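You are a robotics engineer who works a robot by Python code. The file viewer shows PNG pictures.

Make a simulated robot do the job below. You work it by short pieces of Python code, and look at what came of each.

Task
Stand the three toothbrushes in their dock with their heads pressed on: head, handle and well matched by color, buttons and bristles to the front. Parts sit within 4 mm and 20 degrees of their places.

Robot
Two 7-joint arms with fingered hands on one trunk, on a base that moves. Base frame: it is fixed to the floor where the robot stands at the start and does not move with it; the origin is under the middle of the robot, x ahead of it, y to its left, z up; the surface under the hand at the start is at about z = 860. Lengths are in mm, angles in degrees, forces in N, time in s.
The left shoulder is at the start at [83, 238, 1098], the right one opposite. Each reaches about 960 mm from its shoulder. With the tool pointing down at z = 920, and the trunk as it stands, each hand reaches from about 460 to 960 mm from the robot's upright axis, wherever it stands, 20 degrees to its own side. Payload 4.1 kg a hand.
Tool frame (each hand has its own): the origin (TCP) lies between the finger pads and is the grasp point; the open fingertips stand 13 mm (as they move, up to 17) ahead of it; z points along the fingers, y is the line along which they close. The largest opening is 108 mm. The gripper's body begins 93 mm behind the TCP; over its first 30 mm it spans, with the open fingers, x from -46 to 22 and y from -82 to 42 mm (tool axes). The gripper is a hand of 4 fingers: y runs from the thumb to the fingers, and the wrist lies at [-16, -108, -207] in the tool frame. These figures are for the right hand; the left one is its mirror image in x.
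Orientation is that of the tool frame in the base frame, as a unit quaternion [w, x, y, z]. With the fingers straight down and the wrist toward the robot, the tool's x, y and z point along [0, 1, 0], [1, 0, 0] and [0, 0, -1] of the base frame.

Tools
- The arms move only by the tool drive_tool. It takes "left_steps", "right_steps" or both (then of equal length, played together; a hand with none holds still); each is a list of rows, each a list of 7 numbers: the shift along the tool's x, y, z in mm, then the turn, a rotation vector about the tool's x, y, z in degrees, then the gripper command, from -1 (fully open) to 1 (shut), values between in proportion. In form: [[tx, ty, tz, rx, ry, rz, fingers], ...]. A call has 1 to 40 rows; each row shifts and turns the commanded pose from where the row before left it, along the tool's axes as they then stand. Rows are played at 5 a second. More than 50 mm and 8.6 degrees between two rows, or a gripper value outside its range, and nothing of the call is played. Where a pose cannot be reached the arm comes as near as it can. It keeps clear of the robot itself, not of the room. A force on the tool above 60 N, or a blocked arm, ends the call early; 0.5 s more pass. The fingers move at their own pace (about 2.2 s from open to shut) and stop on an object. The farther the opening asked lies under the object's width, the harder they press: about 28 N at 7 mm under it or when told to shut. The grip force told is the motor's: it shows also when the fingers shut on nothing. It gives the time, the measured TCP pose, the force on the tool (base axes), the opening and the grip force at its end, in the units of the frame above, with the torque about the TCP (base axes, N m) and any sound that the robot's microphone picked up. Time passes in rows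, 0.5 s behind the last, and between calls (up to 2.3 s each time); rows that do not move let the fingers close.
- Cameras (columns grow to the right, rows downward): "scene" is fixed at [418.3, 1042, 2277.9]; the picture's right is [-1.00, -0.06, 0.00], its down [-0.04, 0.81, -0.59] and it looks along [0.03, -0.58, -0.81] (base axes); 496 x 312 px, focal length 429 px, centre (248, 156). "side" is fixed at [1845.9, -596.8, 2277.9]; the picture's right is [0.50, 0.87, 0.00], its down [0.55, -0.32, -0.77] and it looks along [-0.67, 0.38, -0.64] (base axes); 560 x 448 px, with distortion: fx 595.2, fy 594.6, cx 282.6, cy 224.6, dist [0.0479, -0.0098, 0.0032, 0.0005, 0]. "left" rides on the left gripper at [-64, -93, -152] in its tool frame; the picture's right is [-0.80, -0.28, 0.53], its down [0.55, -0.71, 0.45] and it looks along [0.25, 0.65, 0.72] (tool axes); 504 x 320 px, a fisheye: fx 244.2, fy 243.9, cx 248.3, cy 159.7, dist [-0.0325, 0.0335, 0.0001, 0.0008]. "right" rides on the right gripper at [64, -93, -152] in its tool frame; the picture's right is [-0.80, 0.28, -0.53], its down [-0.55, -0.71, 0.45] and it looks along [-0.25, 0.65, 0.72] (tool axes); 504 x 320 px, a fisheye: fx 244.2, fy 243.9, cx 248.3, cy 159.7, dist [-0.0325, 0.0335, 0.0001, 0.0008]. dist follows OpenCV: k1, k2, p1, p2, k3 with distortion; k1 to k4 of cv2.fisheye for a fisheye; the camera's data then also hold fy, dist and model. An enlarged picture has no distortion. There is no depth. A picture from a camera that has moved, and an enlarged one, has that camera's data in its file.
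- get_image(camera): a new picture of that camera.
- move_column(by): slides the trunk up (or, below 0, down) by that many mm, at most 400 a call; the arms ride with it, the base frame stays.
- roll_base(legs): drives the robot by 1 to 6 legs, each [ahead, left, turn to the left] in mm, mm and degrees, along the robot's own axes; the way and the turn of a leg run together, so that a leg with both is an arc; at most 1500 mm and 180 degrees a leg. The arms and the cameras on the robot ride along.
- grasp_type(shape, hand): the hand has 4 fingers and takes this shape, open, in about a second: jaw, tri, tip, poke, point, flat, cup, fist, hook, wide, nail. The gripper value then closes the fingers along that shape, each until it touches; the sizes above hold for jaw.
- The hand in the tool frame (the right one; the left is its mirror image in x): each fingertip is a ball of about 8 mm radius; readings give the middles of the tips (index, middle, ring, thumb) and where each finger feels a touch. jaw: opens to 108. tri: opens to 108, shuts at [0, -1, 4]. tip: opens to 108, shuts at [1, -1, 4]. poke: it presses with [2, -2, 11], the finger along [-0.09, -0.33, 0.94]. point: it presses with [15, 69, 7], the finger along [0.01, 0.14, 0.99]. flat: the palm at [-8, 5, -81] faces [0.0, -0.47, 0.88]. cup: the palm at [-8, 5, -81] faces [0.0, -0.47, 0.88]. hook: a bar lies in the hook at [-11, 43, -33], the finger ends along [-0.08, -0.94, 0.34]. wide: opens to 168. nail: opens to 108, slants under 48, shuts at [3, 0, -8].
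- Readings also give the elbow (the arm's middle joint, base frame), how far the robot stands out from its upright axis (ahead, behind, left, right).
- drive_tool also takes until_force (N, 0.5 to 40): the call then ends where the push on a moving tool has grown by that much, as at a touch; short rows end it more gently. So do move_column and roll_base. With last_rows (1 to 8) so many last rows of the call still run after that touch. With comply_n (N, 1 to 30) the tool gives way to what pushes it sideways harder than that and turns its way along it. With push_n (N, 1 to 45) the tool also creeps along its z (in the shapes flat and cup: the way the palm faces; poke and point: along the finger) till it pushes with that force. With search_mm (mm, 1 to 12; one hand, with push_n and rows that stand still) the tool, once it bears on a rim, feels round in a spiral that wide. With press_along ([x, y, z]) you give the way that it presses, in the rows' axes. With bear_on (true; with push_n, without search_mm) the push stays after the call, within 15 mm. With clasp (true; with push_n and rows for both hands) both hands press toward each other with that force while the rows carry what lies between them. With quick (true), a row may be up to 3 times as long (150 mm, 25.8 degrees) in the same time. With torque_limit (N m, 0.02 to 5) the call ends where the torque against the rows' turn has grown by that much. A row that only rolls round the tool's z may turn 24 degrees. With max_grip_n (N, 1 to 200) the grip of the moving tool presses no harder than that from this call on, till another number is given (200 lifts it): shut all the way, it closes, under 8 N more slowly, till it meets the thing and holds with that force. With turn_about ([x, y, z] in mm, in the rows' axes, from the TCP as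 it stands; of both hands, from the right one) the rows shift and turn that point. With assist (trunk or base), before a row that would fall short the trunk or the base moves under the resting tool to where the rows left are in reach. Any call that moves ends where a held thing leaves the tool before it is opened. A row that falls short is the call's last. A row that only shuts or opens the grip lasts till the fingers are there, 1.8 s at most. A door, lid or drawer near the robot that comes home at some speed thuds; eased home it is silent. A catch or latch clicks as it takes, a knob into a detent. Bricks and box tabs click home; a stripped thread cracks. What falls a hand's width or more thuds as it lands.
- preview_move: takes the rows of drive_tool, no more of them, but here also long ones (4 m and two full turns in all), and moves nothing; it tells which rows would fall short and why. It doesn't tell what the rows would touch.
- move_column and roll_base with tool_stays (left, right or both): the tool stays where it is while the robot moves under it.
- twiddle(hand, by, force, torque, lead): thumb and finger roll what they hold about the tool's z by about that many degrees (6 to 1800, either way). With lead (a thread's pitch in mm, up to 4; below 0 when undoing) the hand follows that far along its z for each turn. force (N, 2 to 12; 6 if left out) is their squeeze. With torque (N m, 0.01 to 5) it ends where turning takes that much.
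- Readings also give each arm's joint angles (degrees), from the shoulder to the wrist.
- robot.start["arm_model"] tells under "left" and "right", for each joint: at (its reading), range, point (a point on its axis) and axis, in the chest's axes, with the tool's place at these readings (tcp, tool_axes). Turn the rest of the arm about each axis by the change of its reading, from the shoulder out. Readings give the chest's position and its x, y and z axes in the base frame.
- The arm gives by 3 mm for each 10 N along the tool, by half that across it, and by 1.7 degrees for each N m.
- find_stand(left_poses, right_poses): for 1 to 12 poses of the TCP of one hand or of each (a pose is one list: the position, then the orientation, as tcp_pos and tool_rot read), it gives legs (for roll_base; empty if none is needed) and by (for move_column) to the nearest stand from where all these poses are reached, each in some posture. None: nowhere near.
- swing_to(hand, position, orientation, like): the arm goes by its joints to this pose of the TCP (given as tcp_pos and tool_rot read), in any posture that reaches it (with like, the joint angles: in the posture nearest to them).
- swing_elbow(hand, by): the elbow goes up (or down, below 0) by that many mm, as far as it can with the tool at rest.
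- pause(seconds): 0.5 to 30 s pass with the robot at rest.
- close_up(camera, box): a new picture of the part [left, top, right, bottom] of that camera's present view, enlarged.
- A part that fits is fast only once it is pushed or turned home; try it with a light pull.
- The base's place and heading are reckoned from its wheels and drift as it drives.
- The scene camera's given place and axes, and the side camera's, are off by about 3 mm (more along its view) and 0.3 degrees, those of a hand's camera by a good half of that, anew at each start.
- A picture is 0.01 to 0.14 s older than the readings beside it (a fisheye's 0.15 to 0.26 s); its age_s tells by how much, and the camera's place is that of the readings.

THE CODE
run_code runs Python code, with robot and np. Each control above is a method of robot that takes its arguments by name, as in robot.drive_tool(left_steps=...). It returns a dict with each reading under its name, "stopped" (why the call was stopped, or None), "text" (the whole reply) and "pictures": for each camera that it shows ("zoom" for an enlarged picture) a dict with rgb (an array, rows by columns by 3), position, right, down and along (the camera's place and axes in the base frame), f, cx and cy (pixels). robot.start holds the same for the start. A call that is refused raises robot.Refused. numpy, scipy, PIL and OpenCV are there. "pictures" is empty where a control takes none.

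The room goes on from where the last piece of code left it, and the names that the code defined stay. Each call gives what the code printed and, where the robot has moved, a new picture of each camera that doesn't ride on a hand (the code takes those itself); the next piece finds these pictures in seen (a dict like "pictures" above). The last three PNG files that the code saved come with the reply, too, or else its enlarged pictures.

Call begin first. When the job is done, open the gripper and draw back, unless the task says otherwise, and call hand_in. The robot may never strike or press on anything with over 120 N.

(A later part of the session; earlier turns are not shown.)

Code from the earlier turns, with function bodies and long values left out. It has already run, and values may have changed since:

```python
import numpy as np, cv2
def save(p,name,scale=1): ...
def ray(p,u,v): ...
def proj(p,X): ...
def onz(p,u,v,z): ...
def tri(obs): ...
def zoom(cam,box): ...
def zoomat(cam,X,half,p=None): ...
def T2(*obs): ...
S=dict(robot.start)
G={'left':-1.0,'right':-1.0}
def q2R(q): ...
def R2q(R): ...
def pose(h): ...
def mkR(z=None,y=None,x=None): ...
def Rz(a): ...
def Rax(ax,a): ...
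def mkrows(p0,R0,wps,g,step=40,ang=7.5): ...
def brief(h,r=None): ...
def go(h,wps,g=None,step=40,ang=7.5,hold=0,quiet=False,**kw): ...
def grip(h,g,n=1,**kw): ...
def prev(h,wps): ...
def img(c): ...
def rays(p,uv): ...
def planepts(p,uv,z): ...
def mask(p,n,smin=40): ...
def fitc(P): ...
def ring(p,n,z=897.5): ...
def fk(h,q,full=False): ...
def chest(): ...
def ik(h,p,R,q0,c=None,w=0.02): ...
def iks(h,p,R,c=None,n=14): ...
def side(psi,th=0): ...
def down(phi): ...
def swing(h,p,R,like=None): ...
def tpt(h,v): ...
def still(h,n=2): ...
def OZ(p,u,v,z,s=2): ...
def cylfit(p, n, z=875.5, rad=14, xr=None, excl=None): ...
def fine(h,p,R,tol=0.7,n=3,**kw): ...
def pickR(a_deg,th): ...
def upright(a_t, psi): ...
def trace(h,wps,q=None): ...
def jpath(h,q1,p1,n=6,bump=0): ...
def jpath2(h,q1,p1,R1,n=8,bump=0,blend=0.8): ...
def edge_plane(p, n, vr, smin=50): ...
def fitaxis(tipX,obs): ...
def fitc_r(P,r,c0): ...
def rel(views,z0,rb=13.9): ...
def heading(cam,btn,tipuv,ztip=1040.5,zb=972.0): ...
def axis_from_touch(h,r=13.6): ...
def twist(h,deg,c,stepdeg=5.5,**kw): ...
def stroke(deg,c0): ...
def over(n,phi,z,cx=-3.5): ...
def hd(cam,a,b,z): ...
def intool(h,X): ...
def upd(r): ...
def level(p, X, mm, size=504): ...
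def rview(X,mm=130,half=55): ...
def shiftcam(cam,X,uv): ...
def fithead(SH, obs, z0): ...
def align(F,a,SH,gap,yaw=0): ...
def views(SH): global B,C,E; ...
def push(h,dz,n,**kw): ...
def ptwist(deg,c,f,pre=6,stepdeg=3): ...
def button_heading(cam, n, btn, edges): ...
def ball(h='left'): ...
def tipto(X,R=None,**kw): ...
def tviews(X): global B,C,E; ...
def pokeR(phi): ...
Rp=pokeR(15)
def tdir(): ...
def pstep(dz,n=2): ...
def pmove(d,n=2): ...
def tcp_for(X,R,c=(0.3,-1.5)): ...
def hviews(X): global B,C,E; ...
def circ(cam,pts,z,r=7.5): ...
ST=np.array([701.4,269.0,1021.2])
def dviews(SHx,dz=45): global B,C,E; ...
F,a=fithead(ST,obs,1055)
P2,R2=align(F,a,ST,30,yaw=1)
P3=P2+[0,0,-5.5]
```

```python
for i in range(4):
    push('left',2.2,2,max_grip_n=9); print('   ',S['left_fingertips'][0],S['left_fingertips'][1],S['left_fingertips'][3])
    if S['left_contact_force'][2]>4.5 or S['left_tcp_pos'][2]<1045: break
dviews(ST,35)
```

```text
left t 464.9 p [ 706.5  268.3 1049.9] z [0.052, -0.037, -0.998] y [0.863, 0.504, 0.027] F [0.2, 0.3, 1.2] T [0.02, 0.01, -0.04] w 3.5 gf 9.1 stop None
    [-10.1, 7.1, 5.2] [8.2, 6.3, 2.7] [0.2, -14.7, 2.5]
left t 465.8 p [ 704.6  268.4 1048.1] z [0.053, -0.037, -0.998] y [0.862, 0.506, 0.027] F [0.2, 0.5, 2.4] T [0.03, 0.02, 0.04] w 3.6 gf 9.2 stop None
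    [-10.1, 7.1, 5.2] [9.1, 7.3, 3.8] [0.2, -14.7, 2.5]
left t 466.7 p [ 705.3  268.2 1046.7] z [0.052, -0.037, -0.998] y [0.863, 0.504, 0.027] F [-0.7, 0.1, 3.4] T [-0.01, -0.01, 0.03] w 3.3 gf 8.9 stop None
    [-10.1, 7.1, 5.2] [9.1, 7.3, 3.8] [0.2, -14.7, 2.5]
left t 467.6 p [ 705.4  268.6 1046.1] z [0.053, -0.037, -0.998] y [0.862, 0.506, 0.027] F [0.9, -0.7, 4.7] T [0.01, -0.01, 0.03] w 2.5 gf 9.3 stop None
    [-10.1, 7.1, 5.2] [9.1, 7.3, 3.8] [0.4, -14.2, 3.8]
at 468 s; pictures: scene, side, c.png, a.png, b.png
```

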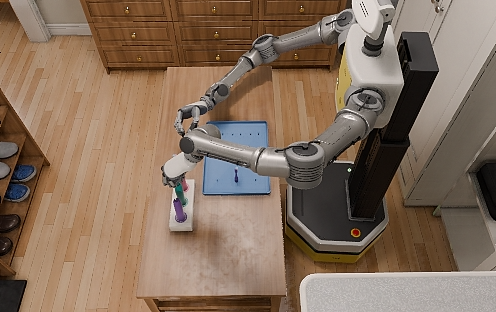

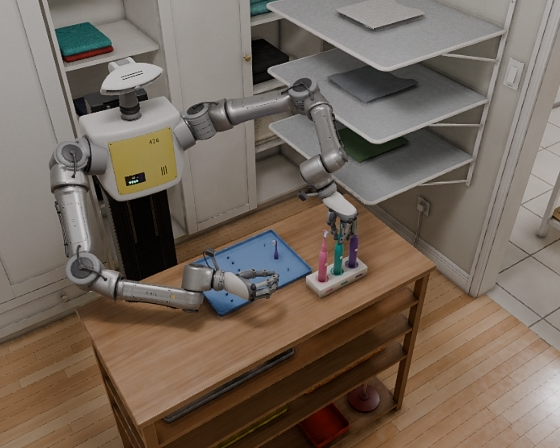

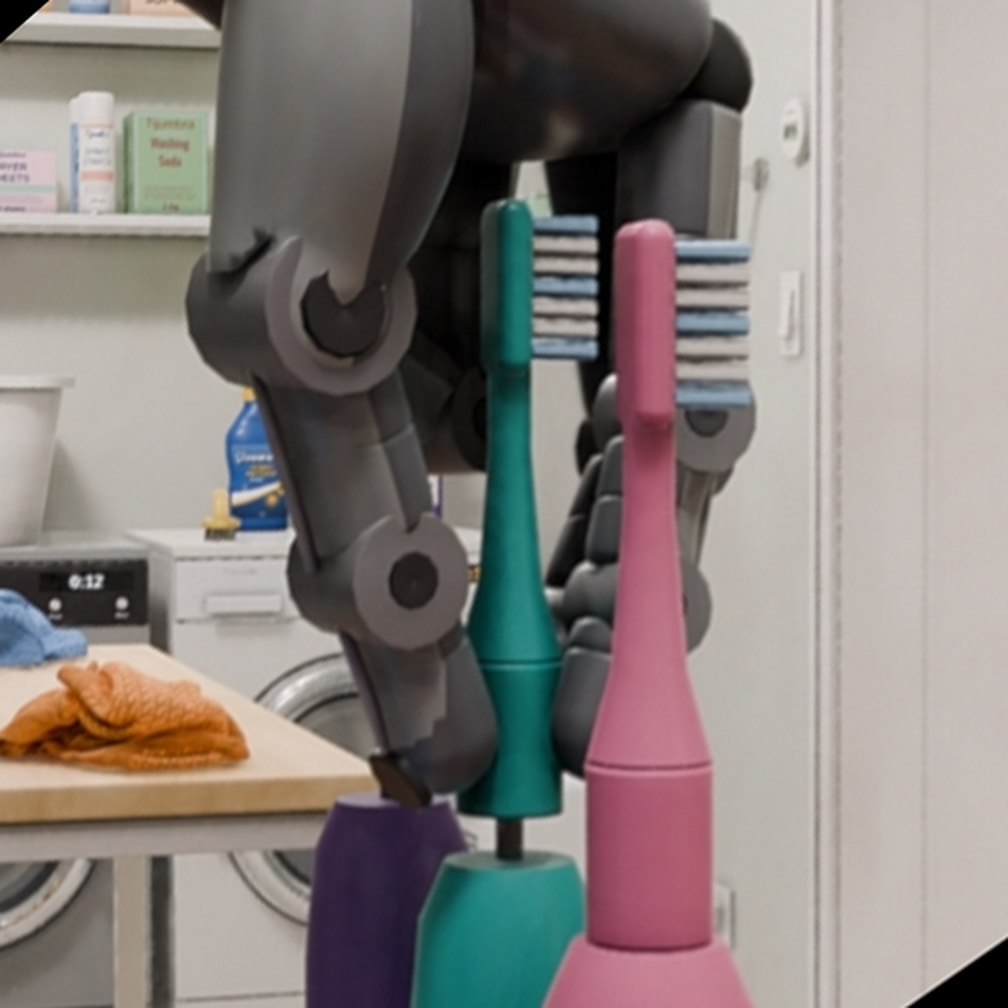

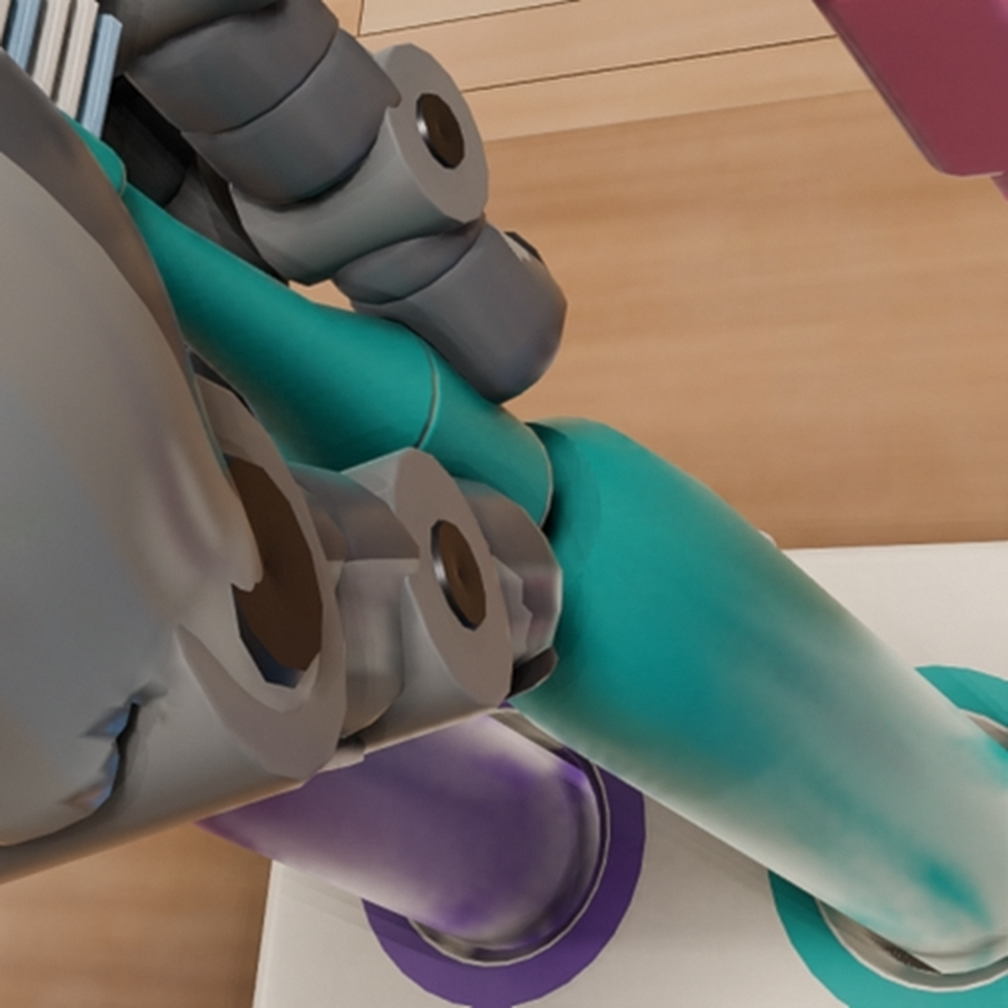

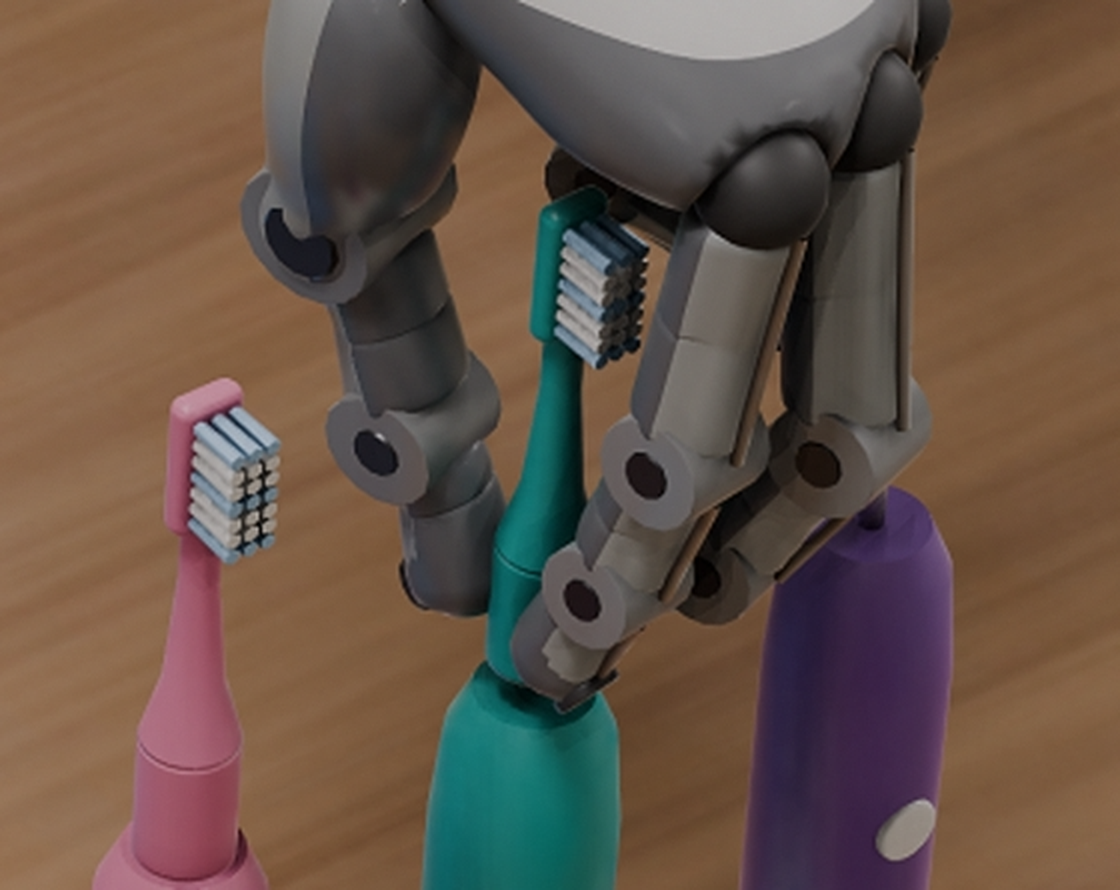

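```python
push('left',-2.5,2)
grip('left',1.0,3,max_grip_n=3); print(S.get('left_touch'))
grip('left',0.88,1); print(S.get('left_touch'))
grip('left',0.75,1); print(S.get('left_touch'))
grip('left',0.1,2); print(S.get('left_touch'))
dviews(ST,35)
```

```text
left t 468.5 p [ 705.2  268.9 1046.6] z [0.053, -0.04, -0.998] y [0.863, 0.504, 0.026] F [0.6, 0.5, 1.6] T [-0.01, 0.03, 0.02] w 2.0 gf 6.4 stop None
left t 469.6 p [ 705.4  268.9 1046.6] z [0.053, -0.04, -0.998] y [0.863, 0.504, 0.026] F [-0.6, 0.9, 1.0] T [0.0, -0.02, 0.02] w 3.3 gf 2.8 stop None
[[-6.0, 2.4, 4.8], [4.1, 3.2, 4.0], None, [0.2, -8.2, 4.3]]
left t 470.3 p [ 705.4  269.1 1046. ] z [0.053, -0.04, -0.998] y [0.863, 0.504, 0.026] F [-0.6, -0.5, 0.2] T [-0.04, 0.02, -0.03] w 4.1 gf 0.1 stop None
[None, [4.0, 2.3, 3.9], None, [-0.9, -8.4, 3.9]]
left t 471.2 p [ 705.4  268.9 1046. ] z [0.053, -0.04, -0.998] y [0.863, 0.504, 0.026] F [0.3, -1.2, -0.6] T [-0.01, 0.02, 0.0] w 14.3 gf 0.1 stop None
None
left t 472.6 p [ 705.4  268.9 1046. ] z [0.053, -0.04, -0.998] y [0.863, 0.504, 0.026] F [-0.1, 0.9, 0.4] T [-0.02, 0.01, -0.03] w 47.6 gf 0.1 stop None
None
at 473 s; pictures: scene, side, c.png, a.png, b.png
```

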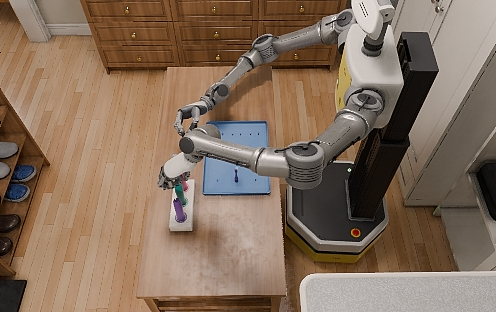

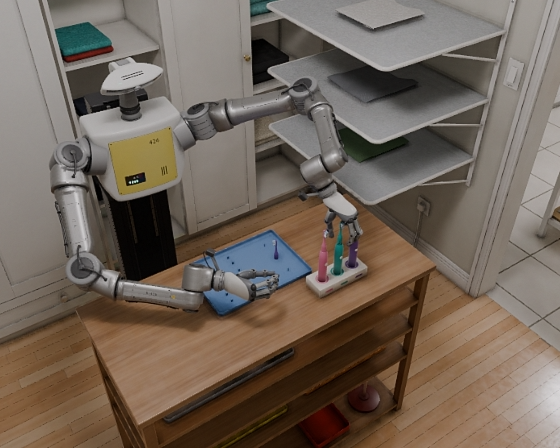

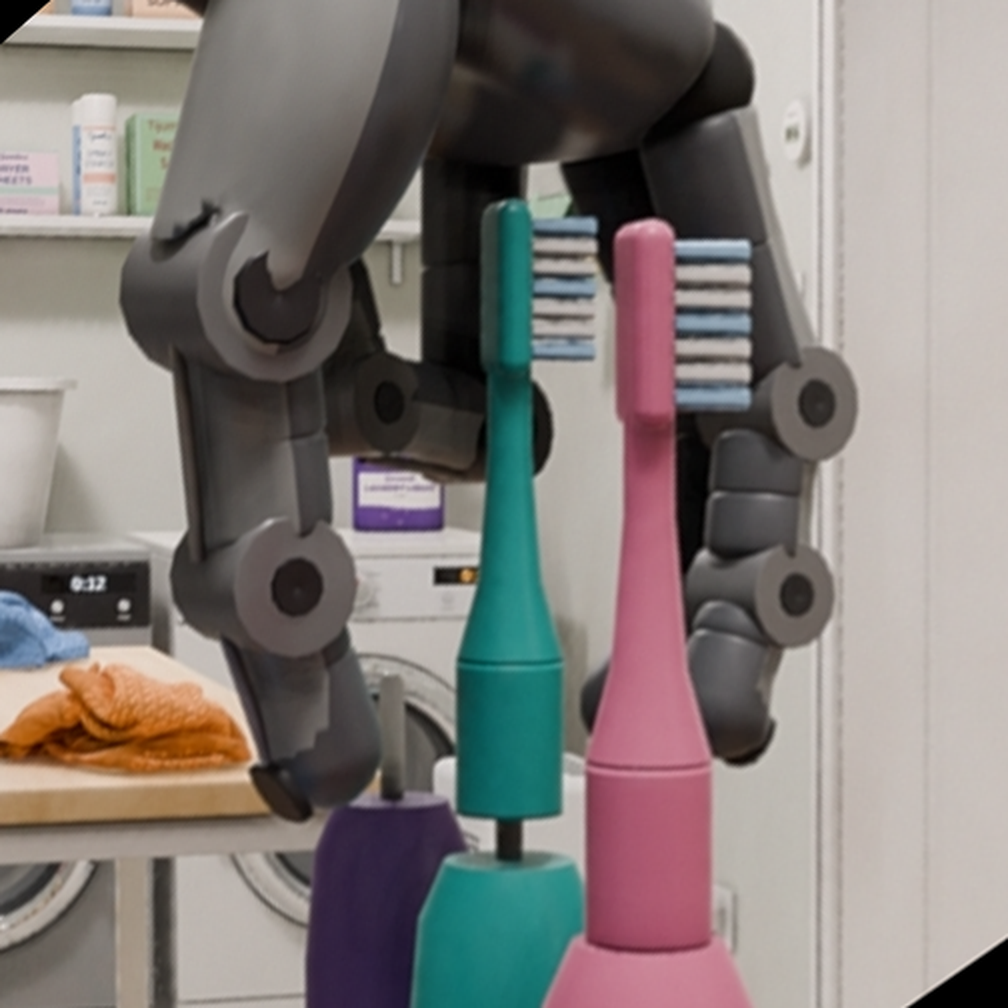

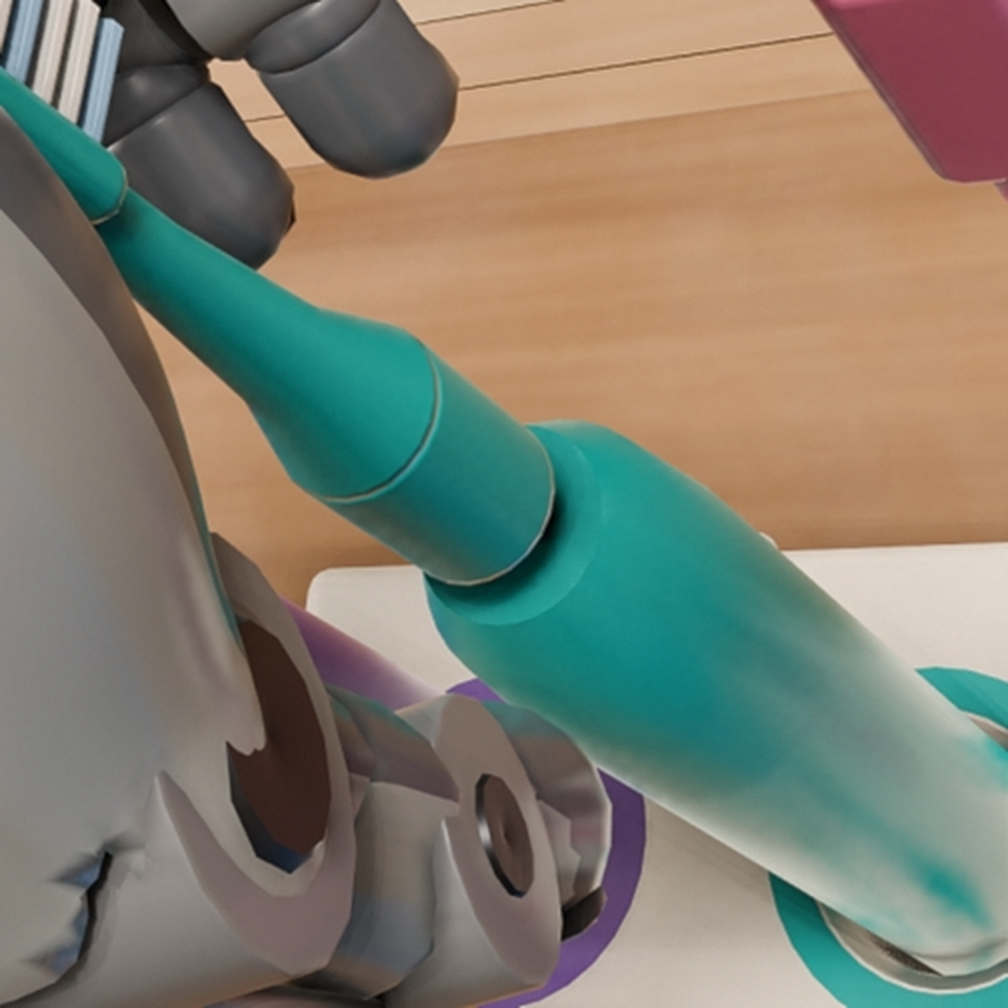

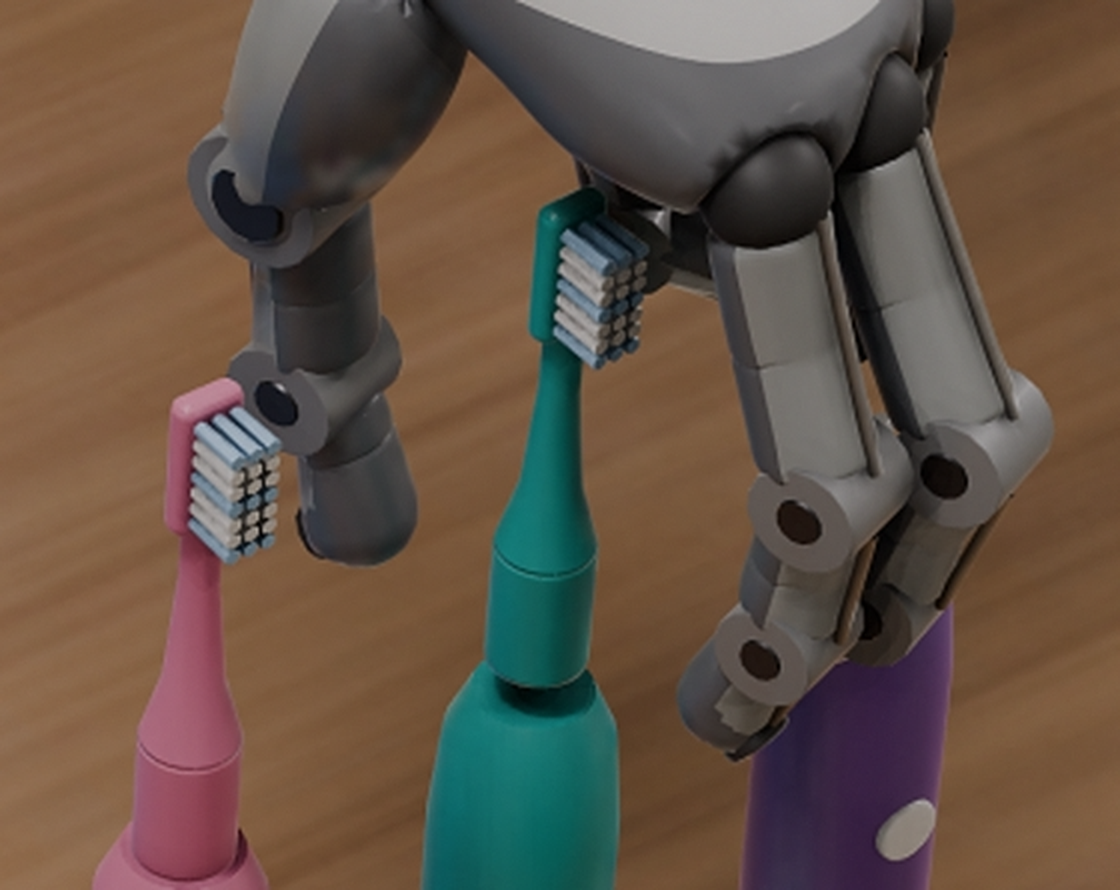

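```python
p,R=pose('left')
go('left',[(p+[0,0,112],R)],step=12,until_force=4)
assert not S['stopped']
upd(robot.grasp_type(shape='poke',hand='left')); G['left']=-1
grip('left',-1,2,max_grip_n=200)
go('left',[(np.array([701.3,268.8,1150]),Rp)],step=8,ang=4,hold=1)
go('left',[(np.array([701.3,268.8,1128]),Rp)],step=4,hold=2)
print(ball(),S['left_fingertips'][0])
tviews(ST+[0,0,92])
```

```text
left t 477.6 p [ 705.3  268.2 1158.7] z [0.052, -0.046, -0.998] y [0.863, 0.504, 0.022] F [0.3, -0.3, 0.0] T [-0.02, -0.01, 0.03] w 47.6 gf 0.1 stop None
left t 479.8 p [ 704.4  268.9 1158.7] z [0.052, -0.046, -0.998] y [0.863, 0.504, 0.022] F [-1.0, -0.9, 0.9] T [-0.01, -0.02, -0.01] w 0.0 gf 0.0 stop None
left t 481.6 p [ 703.   268.9 1149.5] z [0.345, 0.003, -0.939] y [0.907, 0.256, 0.334] F [0.0, -0.5, -1.1] T [-0.01, -0.02, 0.01] w 0.0 gf 0.1 stop None
left t 483.2 p [ 701.6  269.3 1128.4] z [0.347, 0.002, -0.938] y [0.907, 0.256, 0.335] F [0.7, 0.4, 0.1] T [-0.03, 0.02, 0.0] w 0.0 gf 0.0 stop None
[ 702.2  266.3 1125.6] [-2.8, -1.2, 2.8]
at 483 s; pictures: scene, side, c.png, a.png, b.png
```

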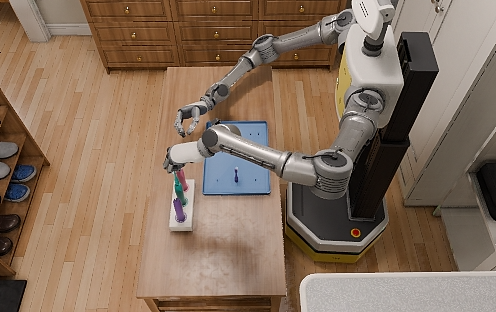

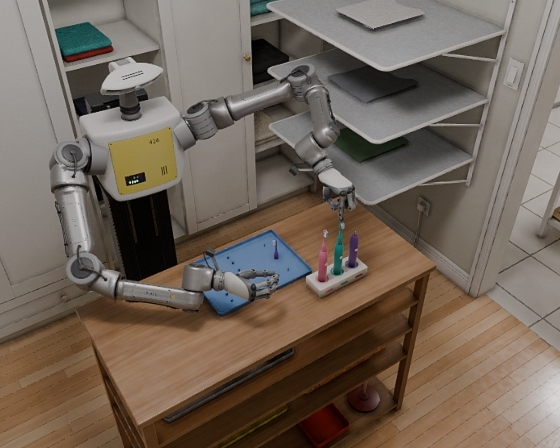

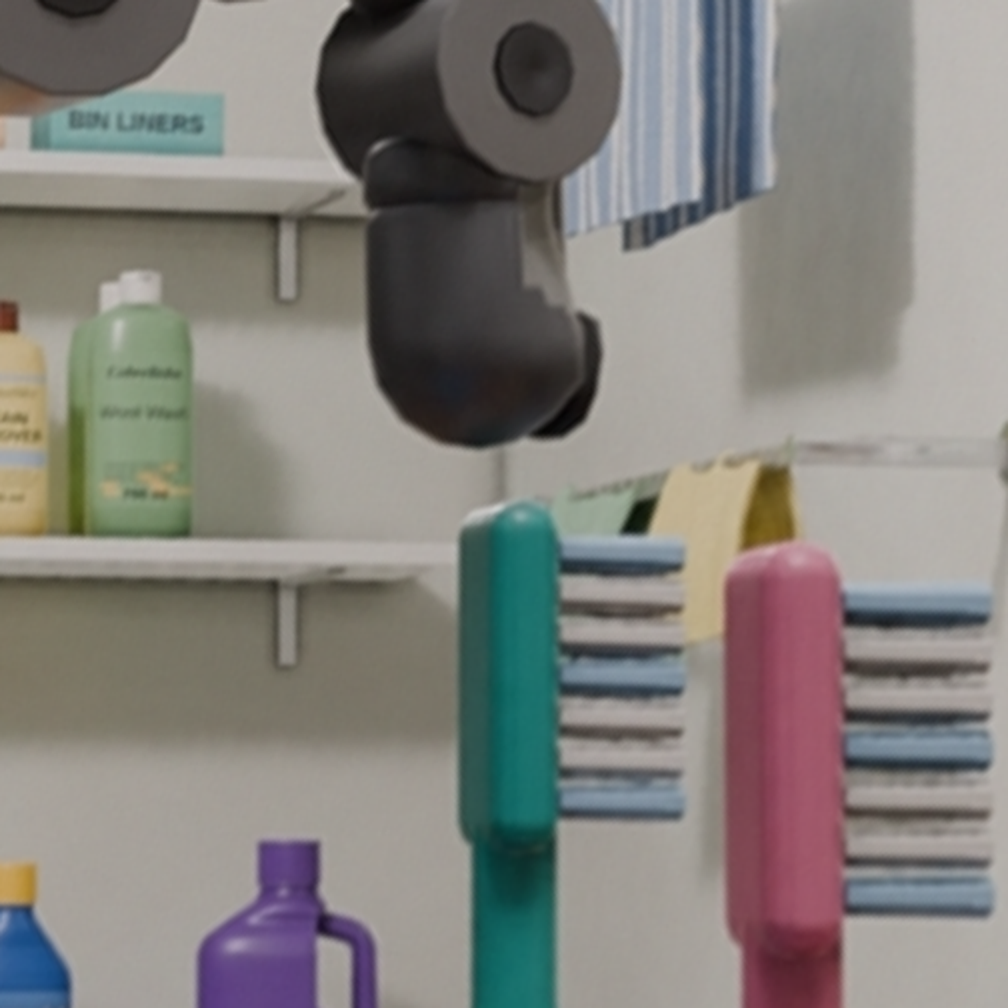

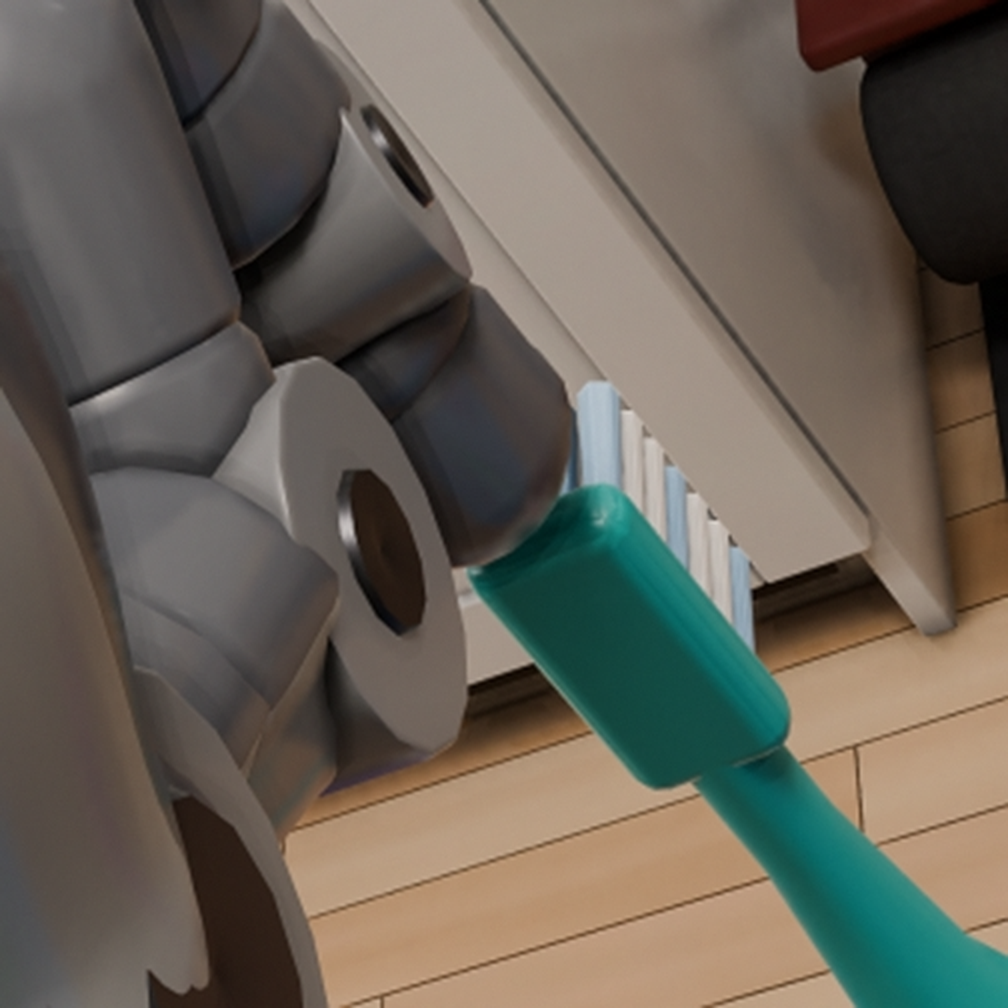

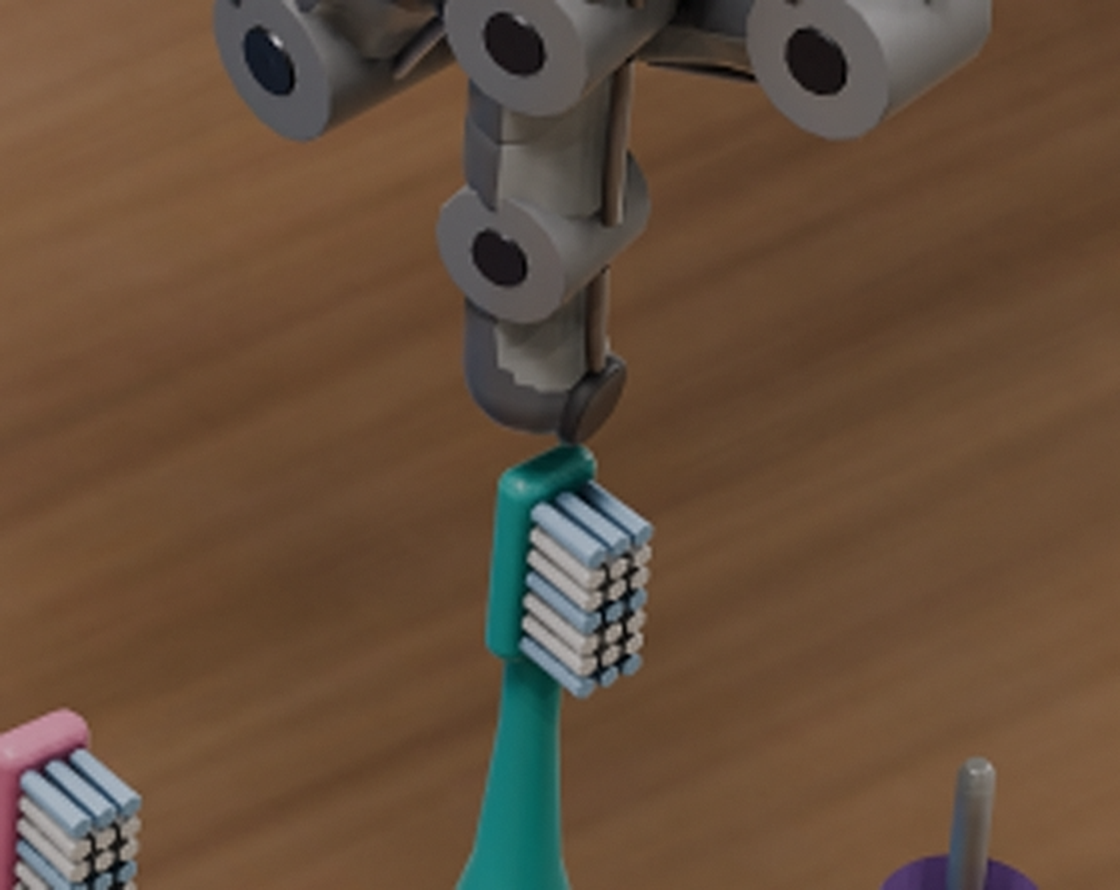

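```python
pmove([2.0,0.2,-1],2)
pmove([0,0,-5],5)
tviews(ST+[0,0,92])
```

```text
t 483.9 p [702.5, 269.1, 1128.1] F [1.4, 0.3, 0.2] tip [-2.8, -1.2, 2.8] ball [ 703.1  266.1 1125.3] touch None None
t 485.3 p [702.4, 269.0, 1123.2] F [-0.2, 0.2, 1.8] tip [-2.8, -1.2, 2.8] ball [ 703.   266.  1120.4] touch [ 0.7  0.2 -6.7] None
at 485 s; pictures: scene, side, c.png, a.png, b.png
```

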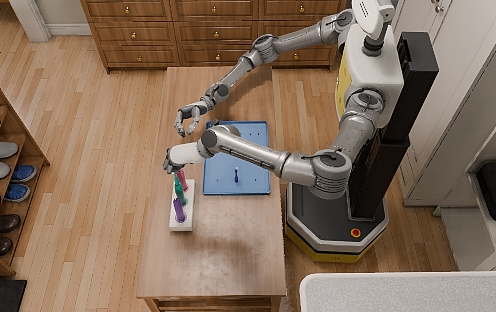

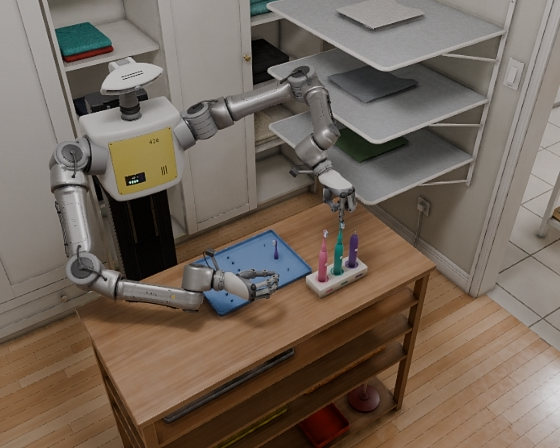

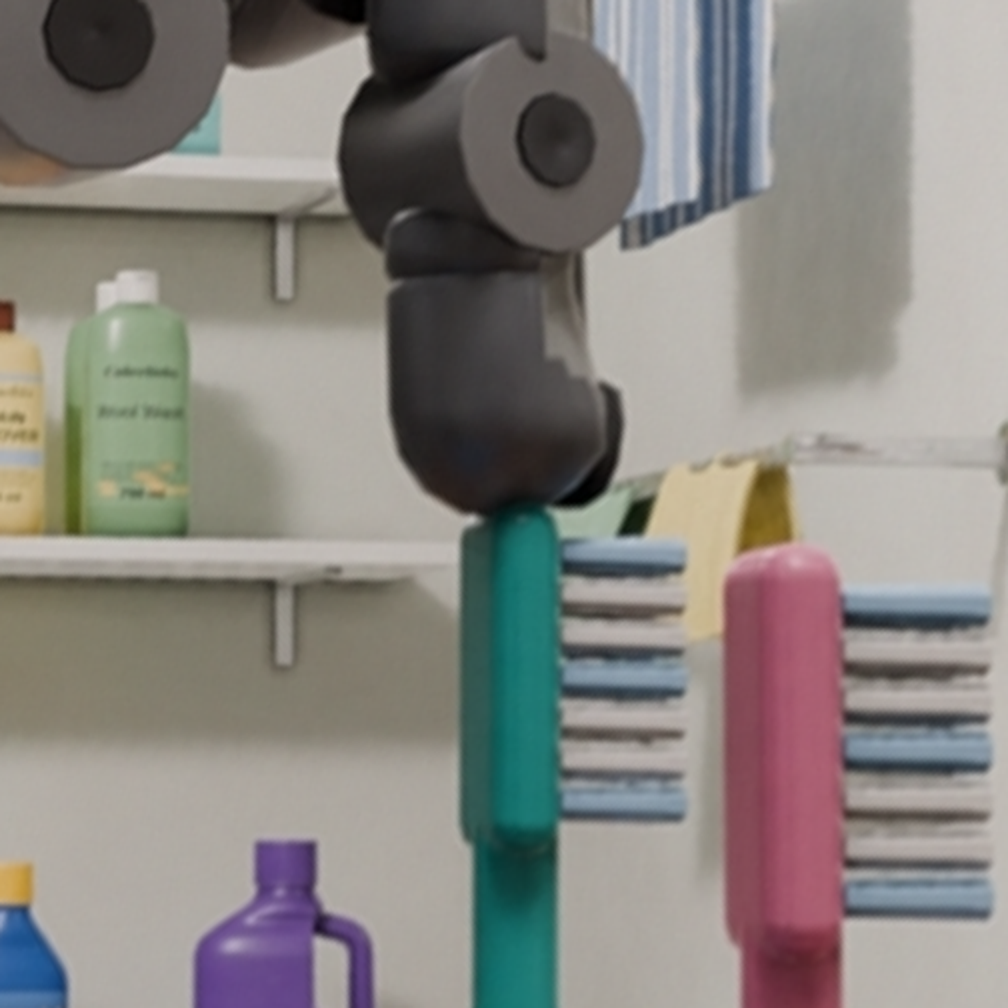

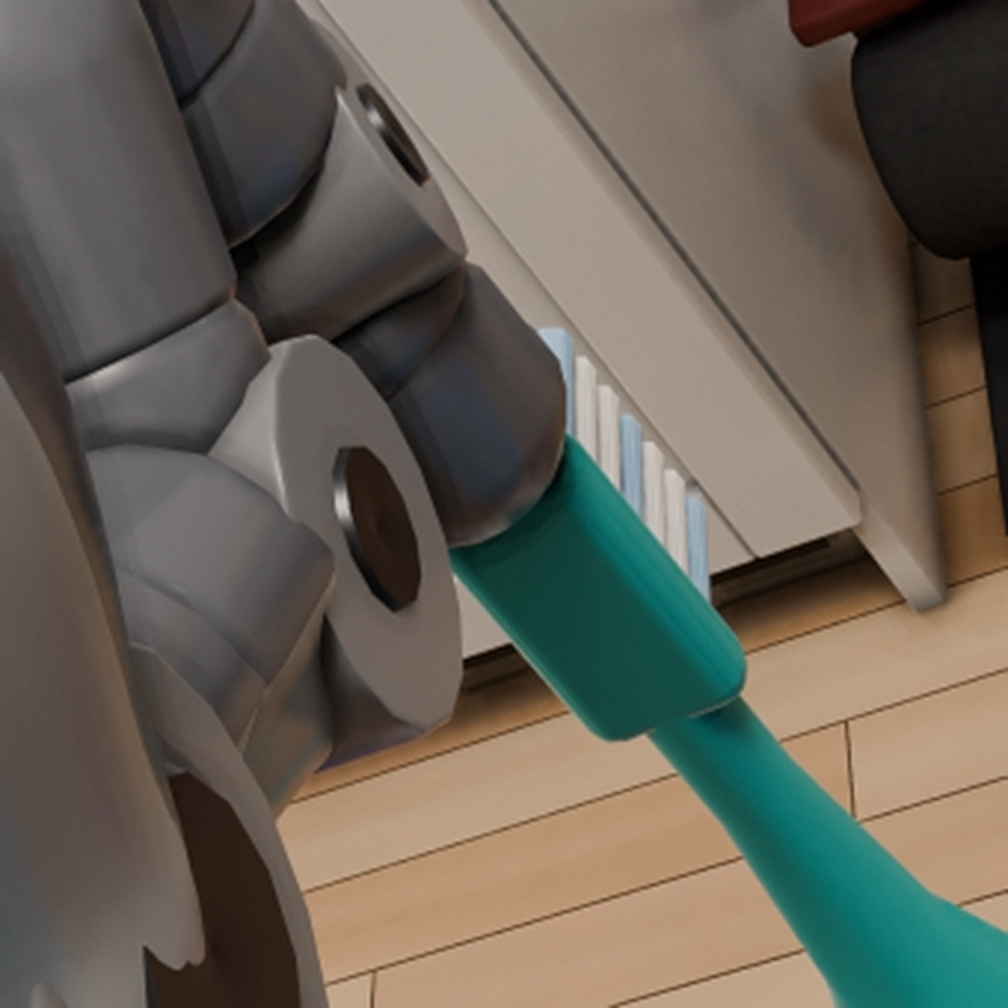

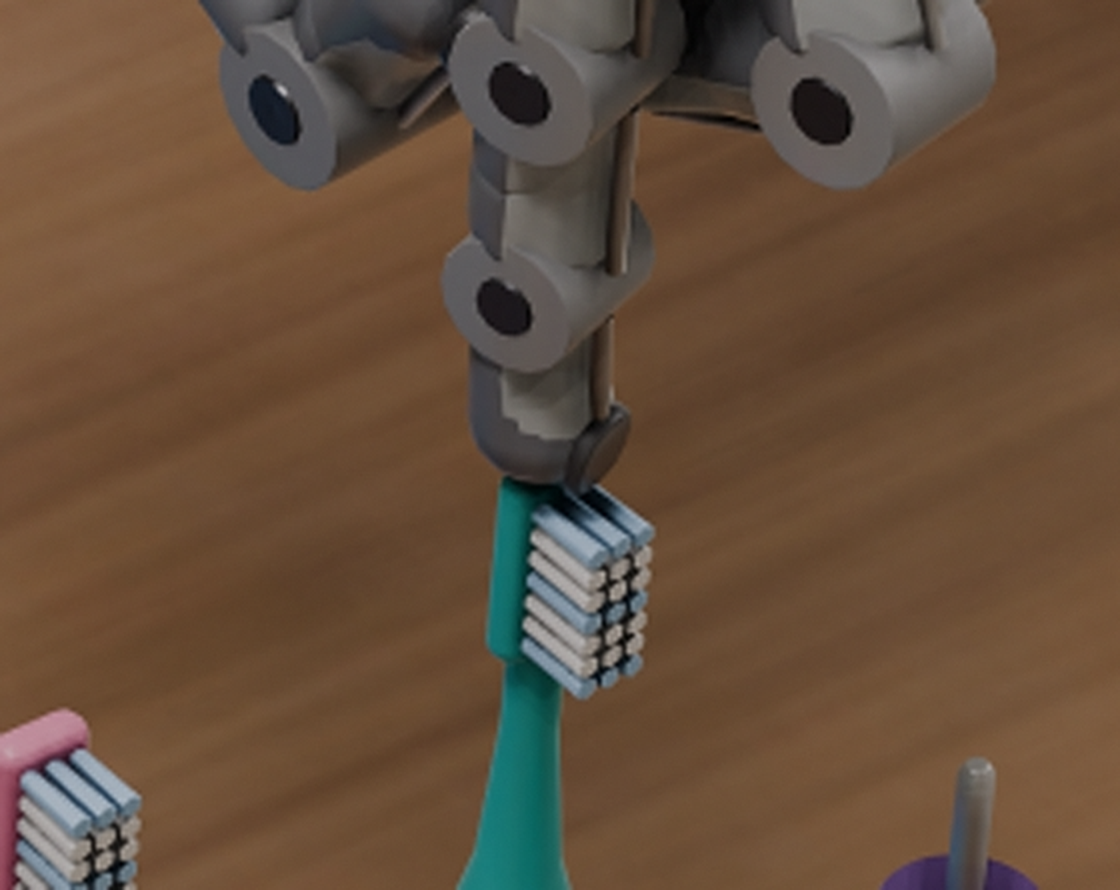

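```python
def press_home(B0,nmax=12,fmax=22):
    snap=False
    for i in range(nmax):
        e=B0-ball()[:2]; e=np.clip(e*0.4,-2,2)
        if np.linalg.norm(e)<0.8: e*=0
        F=pmove([e[0],e[1],-1.5])
        if snap: break
        if 'snap' in S['text'] or 'click' in S['text']: snap=True
        if F[2]>fmax or abs(S['left_fingertips'][0][1])>11 or tdir() is None or np.linalg.norm(tdir()[:2])>3.5: print('abort'); break
    return snap
print(press_home(ball()[:2]+[0.7,0.3]))
dviews(ST,35)
```

```text
t 485.8 p [702.3, 269.1, 1122.8] F [-0.1, 0.4, 3.2] tip [-2.0, 1.0, 3.0] ball [ 704.7  267.4 1120.5] touch [-0.8 -0.4 -6.8] None
t 486.4 p [702.0, 268.9, 1122.5] F [0.0, 0.0, 4.6] tip [-2.0, 0.2, 4.0] ball [ 704.1  267.  1119. ] touch [ 0.3 -0.2 -5.7] None
t 486.9 p [700.8, 268.8, 1121.8] F [-1.0, -1.2, 5.7] tip [-1.8, 1.5, 4.2] ball [ 704.1  267.4 1118.5] touch [ 0.5 -0.7 -5.2] None
t 488.0 p [700.8, 268.5, 1120.5] F [-0.7, 1.0, 8.6] tip [-2.2, 0.1, 3.4] ball [ 702.6  266.4 1117.5] touch [ 0.2 -0.1 -4.7] None
t 488.9 p [703.4, 267.5, 1119.4] F [-0.1, 0.0, 9.8] tip [-3.2, -0.1, 2.8] ball [ 705.   264.4 1117. ] touch [-0.5  0.5 -6.3] None
t 489.8 p [701.6, 269.0, 1120.2] F [-0.3, 0.1, 9.3] tip [-1.9, 6.4, 4.6] ball [ 709.5  268.8 1118.2] touch [-1.7  0.6 -5.5] None
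SOUND ['heard: snap']
t 490.7 p [699.1, 267.0, 1116.4] F [-0.1, 0.4, 7.7] tip [-3.3, -0.8, 2.1] ball [ 699.9  263.6 1114.5] touch [ 0.8  0.4 -5.5] None
t 491.6 p [701.2, 269.1, 1115.0] F [-0.7, 0.1, 9.7] tip [-3.3, -0.8, 2.1] ball [ 702.   265.7 1113.1] touch [-0.3  0.9 -5. ] None
True
at 492 s; pictures: scene, side, c.png, a.png, b.png
```

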